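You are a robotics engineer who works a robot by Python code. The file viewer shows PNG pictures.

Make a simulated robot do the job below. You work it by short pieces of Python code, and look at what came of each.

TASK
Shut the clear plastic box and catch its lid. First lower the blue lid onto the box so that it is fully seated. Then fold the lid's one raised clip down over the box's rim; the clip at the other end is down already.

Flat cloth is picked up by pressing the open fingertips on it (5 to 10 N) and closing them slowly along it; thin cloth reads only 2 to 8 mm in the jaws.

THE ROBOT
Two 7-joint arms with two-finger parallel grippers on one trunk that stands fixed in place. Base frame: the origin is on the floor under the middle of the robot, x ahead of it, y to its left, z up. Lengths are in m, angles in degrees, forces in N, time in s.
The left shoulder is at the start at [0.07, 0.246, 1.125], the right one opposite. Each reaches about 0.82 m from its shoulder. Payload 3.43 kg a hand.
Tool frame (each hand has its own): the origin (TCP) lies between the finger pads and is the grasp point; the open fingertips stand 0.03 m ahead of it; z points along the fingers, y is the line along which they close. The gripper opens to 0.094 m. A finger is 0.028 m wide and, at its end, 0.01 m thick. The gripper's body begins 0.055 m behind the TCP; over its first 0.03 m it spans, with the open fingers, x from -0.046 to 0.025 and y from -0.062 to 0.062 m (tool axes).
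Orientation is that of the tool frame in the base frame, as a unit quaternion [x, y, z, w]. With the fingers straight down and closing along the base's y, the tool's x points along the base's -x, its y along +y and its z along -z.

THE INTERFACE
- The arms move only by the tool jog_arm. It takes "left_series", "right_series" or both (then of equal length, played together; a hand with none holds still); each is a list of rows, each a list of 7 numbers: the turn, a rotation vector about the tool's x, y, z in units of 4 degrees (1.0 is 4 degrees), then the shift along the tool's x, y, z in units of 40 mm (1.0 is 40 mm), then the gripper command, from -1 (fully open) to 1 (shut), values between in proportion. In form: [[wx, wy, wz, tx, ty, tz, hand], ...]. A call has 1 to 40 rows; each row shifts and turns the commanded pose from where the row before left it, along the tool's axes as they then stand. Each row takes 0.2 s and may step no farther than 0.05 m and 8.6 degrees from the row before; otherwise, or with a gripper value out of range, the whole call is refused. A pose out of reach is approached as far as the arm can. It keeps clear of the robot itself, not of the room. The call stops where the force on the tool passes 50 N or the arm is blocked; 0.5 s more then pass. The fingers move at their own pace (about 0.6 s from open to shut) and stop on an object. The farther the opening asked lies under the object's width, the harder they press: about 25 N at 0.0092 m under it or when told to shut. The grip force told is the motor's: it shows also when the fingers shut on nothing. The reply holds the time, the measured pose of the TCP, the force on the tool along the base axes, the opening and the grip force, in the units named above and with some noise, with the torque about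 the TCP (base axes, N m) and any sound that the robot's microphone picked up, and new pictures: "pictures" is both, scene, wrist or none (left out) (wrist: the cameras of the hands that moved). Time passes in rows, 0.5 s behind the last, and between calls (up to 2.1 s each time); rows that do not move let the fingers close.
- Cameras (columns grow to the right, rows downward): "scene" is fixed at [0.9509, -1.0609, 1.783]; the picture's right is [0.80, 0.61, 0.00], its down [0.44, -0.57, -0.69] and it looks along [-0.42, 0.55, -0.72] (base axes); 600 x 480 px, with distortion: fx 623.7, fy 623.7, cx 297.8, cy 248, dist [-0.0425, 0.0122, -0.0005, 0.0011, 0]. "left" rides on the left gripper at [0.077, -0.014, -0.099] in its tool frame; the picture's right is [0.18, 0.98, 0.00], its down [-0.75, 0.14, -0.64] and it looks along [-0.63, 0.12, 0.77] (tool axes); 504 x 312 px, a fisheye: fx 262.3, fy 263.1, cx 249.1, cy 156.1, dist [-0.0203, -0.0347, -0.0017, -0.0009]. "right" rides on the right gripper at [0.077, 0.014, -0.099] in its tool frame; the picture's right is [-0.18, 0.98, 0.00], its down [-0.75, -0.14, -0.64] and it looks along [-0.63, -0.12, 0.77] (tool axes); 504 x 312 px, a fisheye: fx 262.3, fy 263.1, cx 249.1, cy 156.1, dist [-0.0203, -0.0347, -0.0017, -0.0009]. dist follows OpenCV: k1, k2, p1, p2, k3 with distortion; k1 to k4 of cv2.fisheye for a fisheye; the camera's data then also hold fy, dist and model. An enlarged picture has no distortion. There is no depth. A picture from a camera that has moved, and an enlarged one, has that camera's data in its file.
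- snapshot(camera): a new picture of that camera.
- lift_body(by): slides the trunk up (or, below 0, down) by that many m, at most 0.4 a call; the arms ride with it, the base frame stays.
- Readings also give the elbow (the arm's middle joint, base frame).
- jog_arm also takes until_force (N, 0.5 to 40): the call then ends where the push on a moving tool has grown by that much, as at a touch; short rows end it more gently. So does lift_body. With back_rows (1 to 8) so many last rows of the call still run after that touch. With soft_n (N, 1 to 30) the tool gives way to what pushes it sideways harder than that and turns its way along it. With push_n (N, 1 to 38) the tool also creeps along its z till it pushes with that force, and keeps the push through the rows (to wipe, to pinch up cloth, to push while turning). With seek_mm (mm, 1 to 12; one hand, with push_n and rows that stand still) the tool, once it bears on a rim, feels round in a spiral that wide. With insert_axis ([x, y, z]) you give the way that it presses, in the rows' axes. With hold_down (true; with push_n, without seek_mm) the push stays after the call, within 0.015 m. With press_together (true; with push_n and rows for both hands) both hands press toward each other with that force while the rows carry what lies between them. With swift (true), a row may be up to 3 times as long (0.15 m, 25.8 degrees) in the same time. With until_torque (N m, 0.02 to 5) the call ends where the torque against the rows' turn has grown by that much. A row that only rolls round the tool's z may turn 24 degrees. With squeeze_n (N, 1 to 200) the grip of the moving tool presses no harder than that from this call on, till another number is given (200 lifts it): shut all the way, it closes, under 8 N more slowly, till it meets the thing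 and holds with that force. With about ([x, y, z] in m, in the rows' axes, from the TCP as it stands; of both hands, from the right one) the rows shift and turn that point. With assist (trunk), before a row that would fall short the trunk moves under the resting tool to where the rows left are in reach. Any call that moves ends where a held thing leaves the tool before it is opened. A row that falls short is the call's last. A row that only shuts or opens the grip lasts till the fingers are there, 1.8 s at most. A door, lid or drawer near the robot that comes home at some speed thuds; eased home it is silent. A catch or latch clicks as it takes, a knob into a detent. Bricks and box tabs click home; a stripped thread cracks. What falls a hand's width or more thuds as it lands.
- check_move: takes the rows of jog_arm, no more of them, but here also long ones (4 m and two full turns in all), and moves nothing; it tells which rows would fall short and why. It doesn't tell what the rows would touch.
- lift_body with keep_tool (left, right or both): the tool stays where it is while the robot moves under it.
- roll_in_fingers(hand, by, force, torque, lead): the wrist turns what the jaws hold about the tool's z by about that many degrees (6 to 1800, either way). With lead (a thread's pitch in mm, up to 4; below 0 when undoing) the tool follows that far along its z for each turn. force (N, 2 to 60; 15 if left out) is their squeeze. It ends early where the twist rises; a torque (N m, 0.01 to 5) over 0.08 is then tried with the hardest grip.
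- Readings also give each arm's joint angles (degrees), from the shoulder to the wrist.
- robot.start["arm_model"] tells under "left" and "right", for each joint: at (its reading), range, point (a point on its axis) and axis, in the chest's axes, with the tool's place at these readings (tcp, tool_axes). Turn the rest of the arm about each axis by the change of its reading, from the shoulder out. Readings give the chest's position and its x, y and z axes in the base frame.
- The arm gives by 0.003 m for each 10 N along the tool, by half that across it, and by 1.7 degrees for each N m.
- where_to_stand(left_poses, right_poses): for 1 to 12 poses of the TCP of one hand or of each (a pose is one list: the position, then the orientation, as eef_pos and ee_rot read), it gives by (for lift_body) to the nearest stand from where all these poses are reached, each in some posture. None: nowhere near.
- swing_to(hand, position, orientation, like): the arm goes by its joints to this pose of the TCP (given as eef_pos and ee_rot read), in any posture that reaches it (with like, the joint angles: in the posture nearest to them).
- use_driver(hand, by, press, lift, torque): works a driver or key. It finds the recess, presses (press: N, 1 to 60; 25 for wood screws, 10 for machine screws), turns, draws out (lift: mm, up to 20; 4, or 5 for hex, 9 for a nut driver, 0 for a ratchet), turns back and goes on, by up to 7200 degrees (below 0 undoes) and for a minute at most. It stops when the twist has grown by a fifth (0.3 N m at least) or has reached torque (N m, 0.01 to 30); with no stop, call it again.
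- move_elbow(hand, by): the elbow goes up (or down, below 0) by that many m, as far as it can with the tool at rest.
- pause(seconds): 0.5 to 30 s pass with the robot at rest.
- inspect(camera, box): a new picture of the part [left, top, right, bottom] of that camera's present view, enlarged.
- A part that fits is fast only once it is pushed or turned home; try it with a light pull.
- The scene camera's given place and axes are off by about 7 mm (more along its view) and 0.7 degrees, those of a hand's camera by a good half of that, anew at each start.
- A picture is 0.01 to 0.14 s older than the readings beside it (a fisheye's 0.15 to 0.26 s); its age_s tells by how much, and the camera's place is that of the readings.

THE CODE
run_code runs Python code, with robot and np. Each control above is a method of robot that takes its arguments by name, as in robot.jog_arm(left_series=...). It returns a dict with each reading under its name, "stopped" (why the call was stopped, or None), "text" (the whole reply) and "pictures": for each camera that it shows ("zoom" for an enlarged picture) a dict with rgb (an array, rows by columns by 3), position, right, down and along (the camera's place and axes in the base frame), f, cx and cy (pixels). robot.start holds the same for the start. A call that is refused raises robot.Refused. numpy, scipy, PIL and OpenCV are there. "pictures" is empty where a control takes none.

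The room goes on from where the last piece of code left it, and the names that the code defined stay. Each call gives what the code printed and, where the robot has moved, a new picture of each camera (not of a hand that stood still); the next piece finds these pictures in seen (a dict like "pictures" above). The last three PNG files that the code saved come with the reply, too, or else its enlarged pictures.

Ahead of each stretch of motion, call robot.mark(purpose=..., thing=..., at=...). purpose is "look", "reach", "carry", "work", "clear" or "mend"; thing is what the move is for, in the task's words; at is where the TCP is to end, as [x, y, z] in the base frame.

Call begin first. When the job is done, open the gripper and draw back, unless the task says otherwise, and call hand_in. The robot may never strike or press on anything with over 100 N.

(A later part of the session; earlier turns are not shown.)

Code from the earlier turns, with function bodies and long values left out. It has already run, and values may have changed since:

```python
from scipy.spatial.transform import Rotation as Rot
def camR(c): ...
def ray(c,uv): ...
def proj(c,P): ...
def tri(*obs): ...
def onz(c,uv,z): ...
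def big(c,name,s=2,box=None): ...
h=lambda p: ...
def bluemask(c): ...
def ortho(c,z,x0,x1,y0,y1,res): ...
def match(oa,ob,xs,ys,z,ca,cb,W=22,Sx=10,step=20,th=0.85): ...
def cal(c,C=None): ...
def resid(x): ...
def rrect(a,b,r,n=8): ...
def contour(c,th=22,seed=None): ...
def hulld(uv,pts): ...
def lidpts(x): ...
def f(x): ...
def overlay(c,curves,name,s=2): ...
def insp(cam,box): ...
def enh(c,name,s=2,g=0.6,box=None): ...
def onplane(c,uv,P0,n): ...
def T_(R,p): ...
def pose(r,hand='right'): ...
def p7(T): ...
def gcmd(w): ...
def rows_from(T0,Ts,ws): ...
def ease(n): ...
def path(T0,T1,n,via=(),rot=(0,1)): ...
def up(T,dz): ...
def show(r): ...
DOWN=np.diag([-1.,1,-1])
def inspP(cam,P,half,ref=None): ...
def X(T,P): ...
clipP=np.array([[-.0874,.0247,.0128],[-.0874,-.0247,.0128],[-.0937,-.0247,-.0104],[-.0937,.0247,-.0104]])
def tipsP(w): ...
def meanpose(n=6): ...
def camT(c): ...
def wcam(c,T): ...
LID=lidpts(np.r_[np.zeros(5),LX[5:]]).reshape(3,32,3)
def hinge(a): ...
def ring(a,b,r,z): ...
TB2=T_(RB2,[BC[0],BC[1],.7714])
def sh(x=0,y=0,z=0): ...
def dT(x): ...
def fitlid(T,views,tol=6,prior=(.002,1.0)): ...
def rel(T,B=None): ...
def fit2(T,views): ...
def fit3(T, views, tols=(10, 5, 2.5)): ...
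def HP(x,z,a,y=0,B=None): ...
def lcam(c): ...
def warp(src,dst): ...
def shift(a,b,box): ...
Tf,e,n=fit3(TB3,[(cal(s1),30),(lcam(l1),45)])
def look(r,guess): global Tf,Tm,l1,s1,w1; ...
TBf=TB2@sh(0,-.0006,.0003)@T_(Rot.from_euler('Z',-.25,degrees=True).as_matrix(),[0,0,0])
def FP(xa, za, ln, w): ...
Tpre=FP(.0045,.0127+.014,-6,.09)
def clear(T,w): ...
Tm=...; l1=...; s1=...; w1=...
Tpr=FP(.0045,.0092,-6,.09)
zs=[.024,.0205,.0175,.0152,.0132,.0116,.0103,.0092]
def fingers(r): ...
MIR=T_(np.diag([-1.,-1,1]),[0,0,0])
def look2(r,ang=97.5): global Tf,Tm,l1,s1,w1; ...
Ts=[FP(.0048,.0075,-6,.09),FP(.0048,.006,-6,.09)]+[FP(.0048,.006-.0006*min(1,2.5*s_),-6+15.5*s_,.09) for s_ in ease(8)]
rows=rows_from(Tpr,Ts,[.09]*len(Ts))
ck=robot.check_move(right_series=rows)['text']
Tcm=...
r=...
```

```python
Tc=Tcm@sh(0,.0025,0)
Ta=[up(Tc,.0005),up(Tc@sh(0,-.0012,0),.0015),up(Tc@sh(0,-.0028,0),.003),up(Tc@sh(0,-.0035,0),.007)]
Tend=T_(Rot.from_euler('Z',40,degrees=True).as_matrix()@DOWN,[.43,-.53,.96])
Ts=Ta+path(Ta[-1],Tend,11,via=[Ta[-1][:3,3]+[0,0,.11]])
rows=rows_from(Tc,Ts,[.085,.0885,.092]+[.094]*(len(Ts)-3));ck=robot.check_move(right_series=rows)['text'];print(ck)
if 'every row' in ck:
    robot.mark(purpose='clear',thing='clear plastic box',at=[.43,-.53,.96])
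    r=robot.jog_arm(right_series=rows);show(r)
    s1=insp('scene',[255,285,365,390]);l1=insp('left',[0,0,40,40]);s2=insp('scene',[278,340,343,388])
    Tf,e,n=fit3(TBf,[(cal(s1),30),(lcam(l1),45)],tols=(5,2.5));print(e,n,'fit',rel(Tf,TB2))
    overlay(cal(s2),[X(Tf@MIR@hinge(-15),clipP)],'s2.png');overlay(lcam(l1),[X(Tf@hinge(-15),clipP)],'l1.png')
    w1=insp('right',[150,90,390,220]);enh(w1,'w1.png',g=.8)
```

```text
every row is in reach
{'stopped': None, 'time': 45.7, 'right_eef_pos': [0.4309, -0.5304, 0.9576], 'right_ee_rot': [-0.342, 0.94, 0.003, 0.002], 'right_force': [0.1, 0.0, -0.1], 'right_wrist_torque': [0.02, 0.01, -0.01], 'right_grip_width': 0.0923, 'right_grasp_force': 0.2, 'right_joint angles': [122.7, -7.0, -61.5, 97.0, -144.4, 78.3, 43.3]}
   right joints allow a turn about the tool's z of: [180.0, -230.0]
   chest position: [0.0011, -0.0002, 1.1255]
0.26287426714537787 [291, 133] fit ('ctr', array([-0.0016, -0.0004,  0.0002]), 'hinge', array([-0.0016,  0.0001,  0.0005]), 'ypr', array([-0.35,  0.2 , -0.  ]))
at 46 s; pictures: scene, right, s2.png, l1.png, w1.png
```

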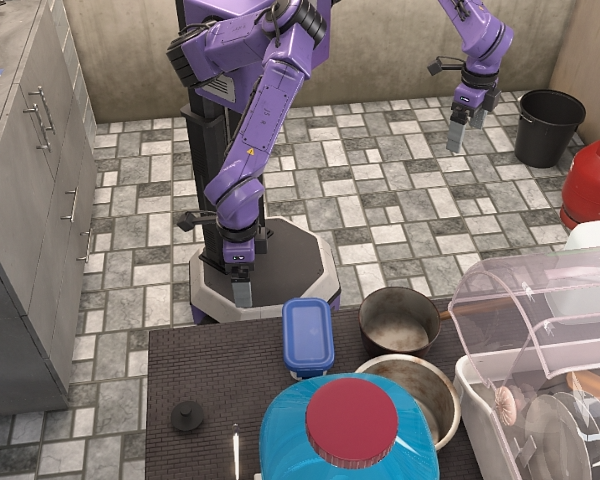

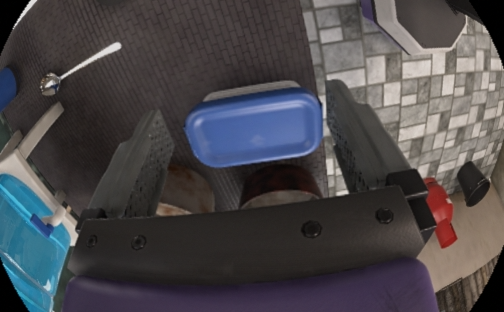

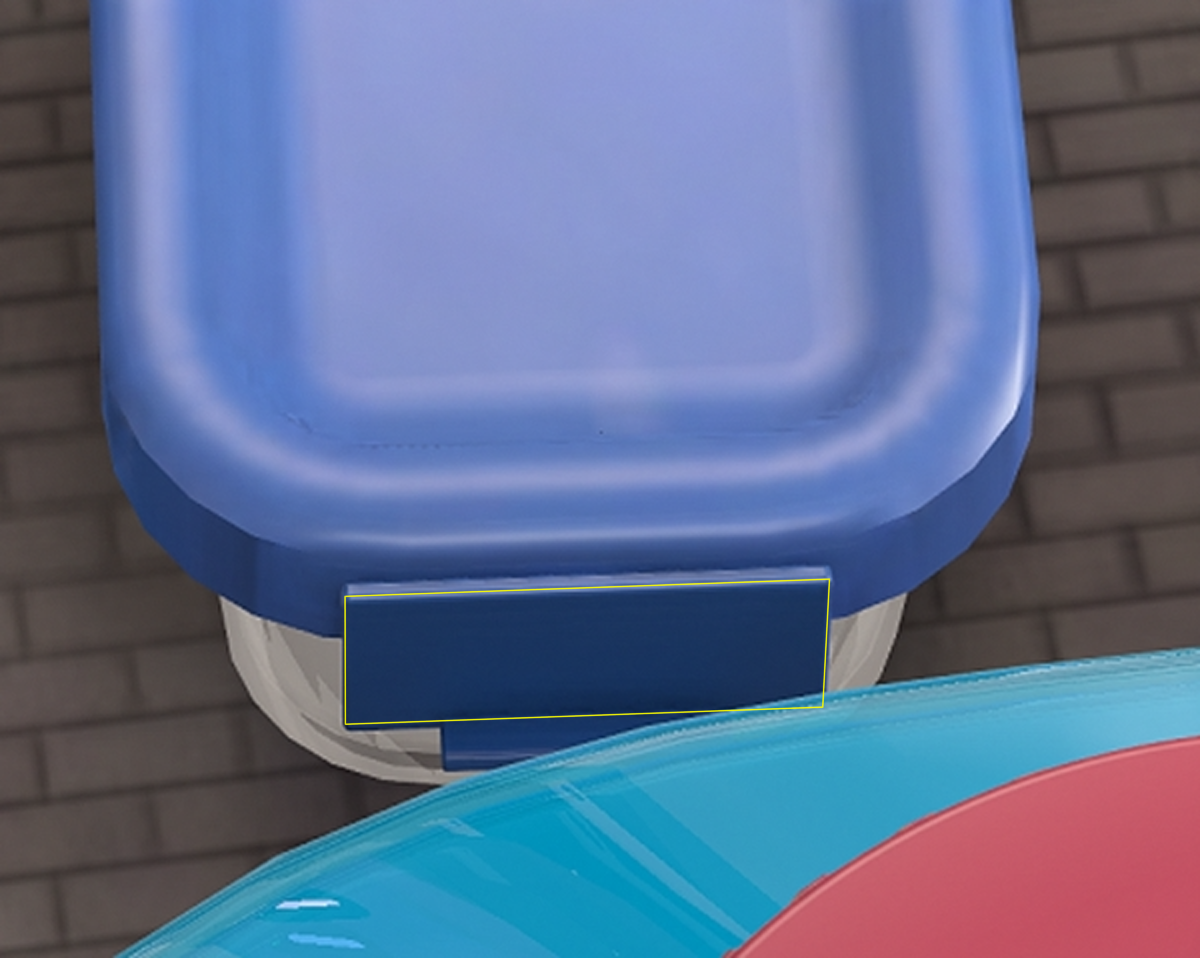

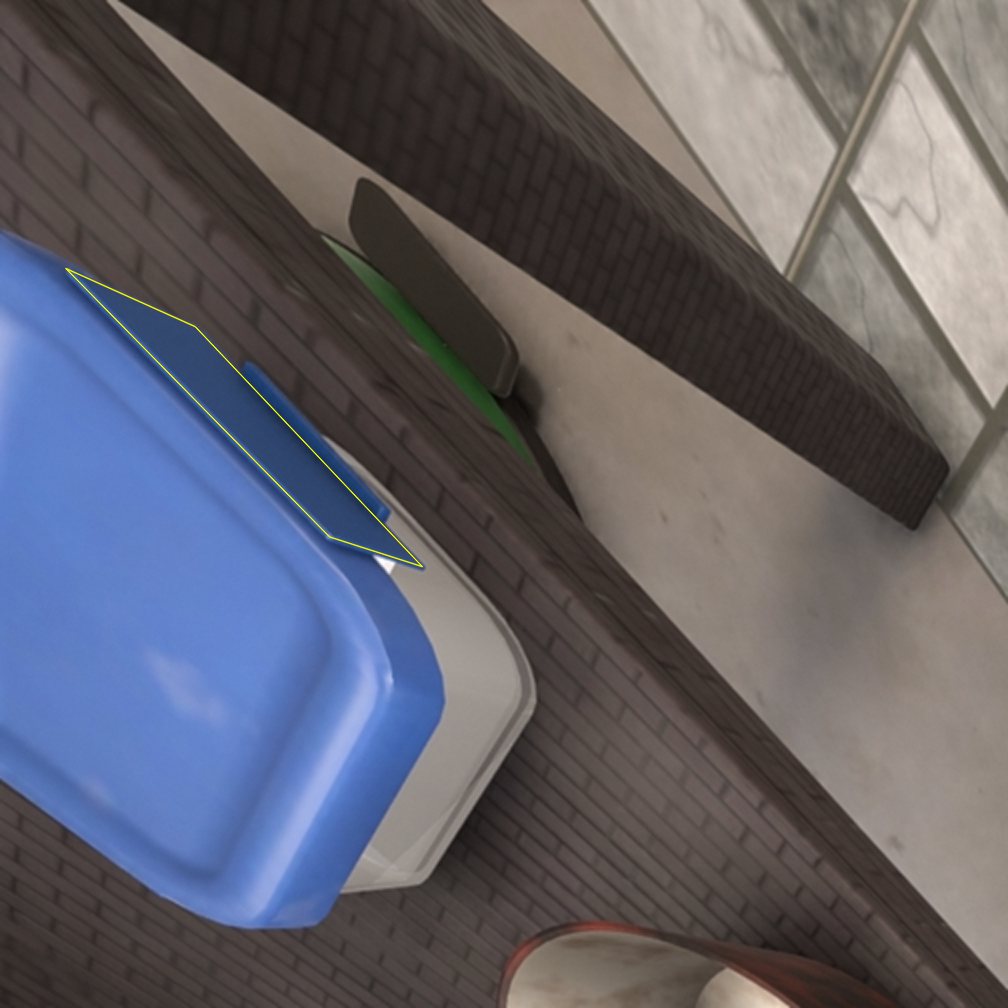

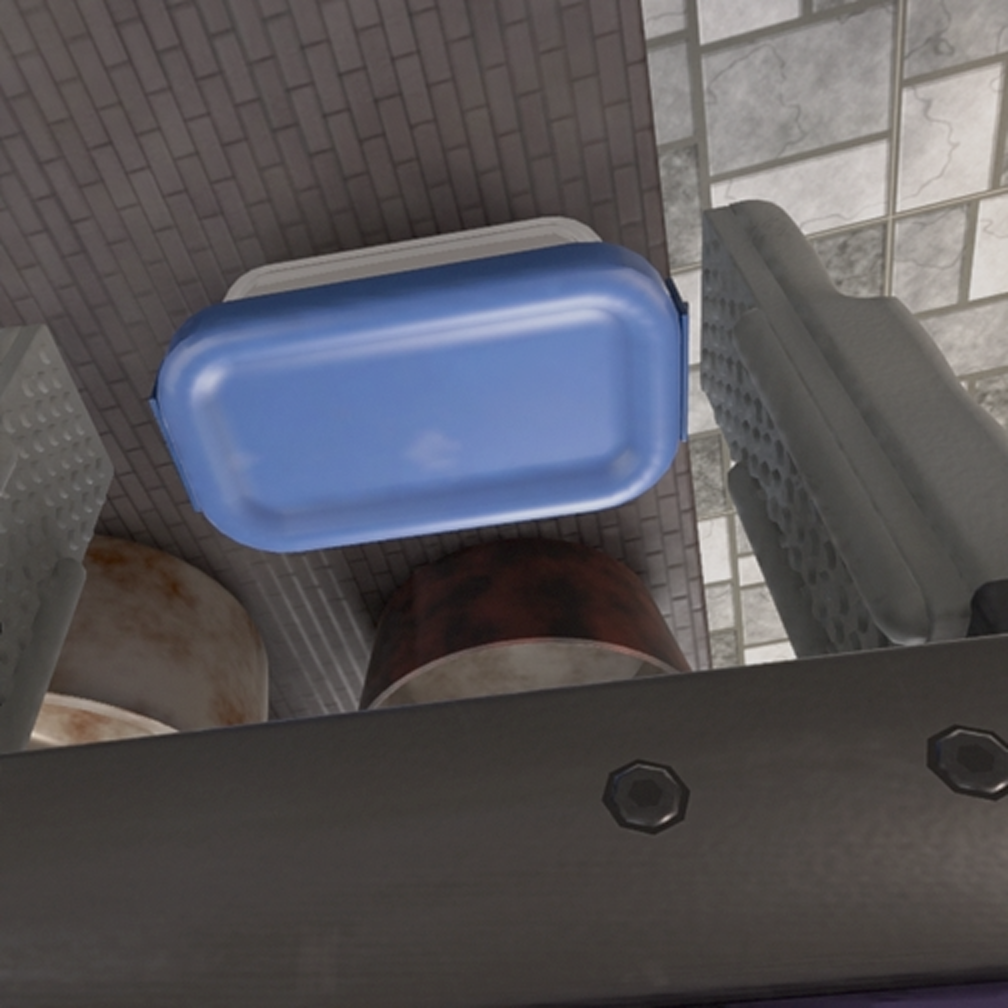

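Request:
hand_in()

```text
Handed in.
```

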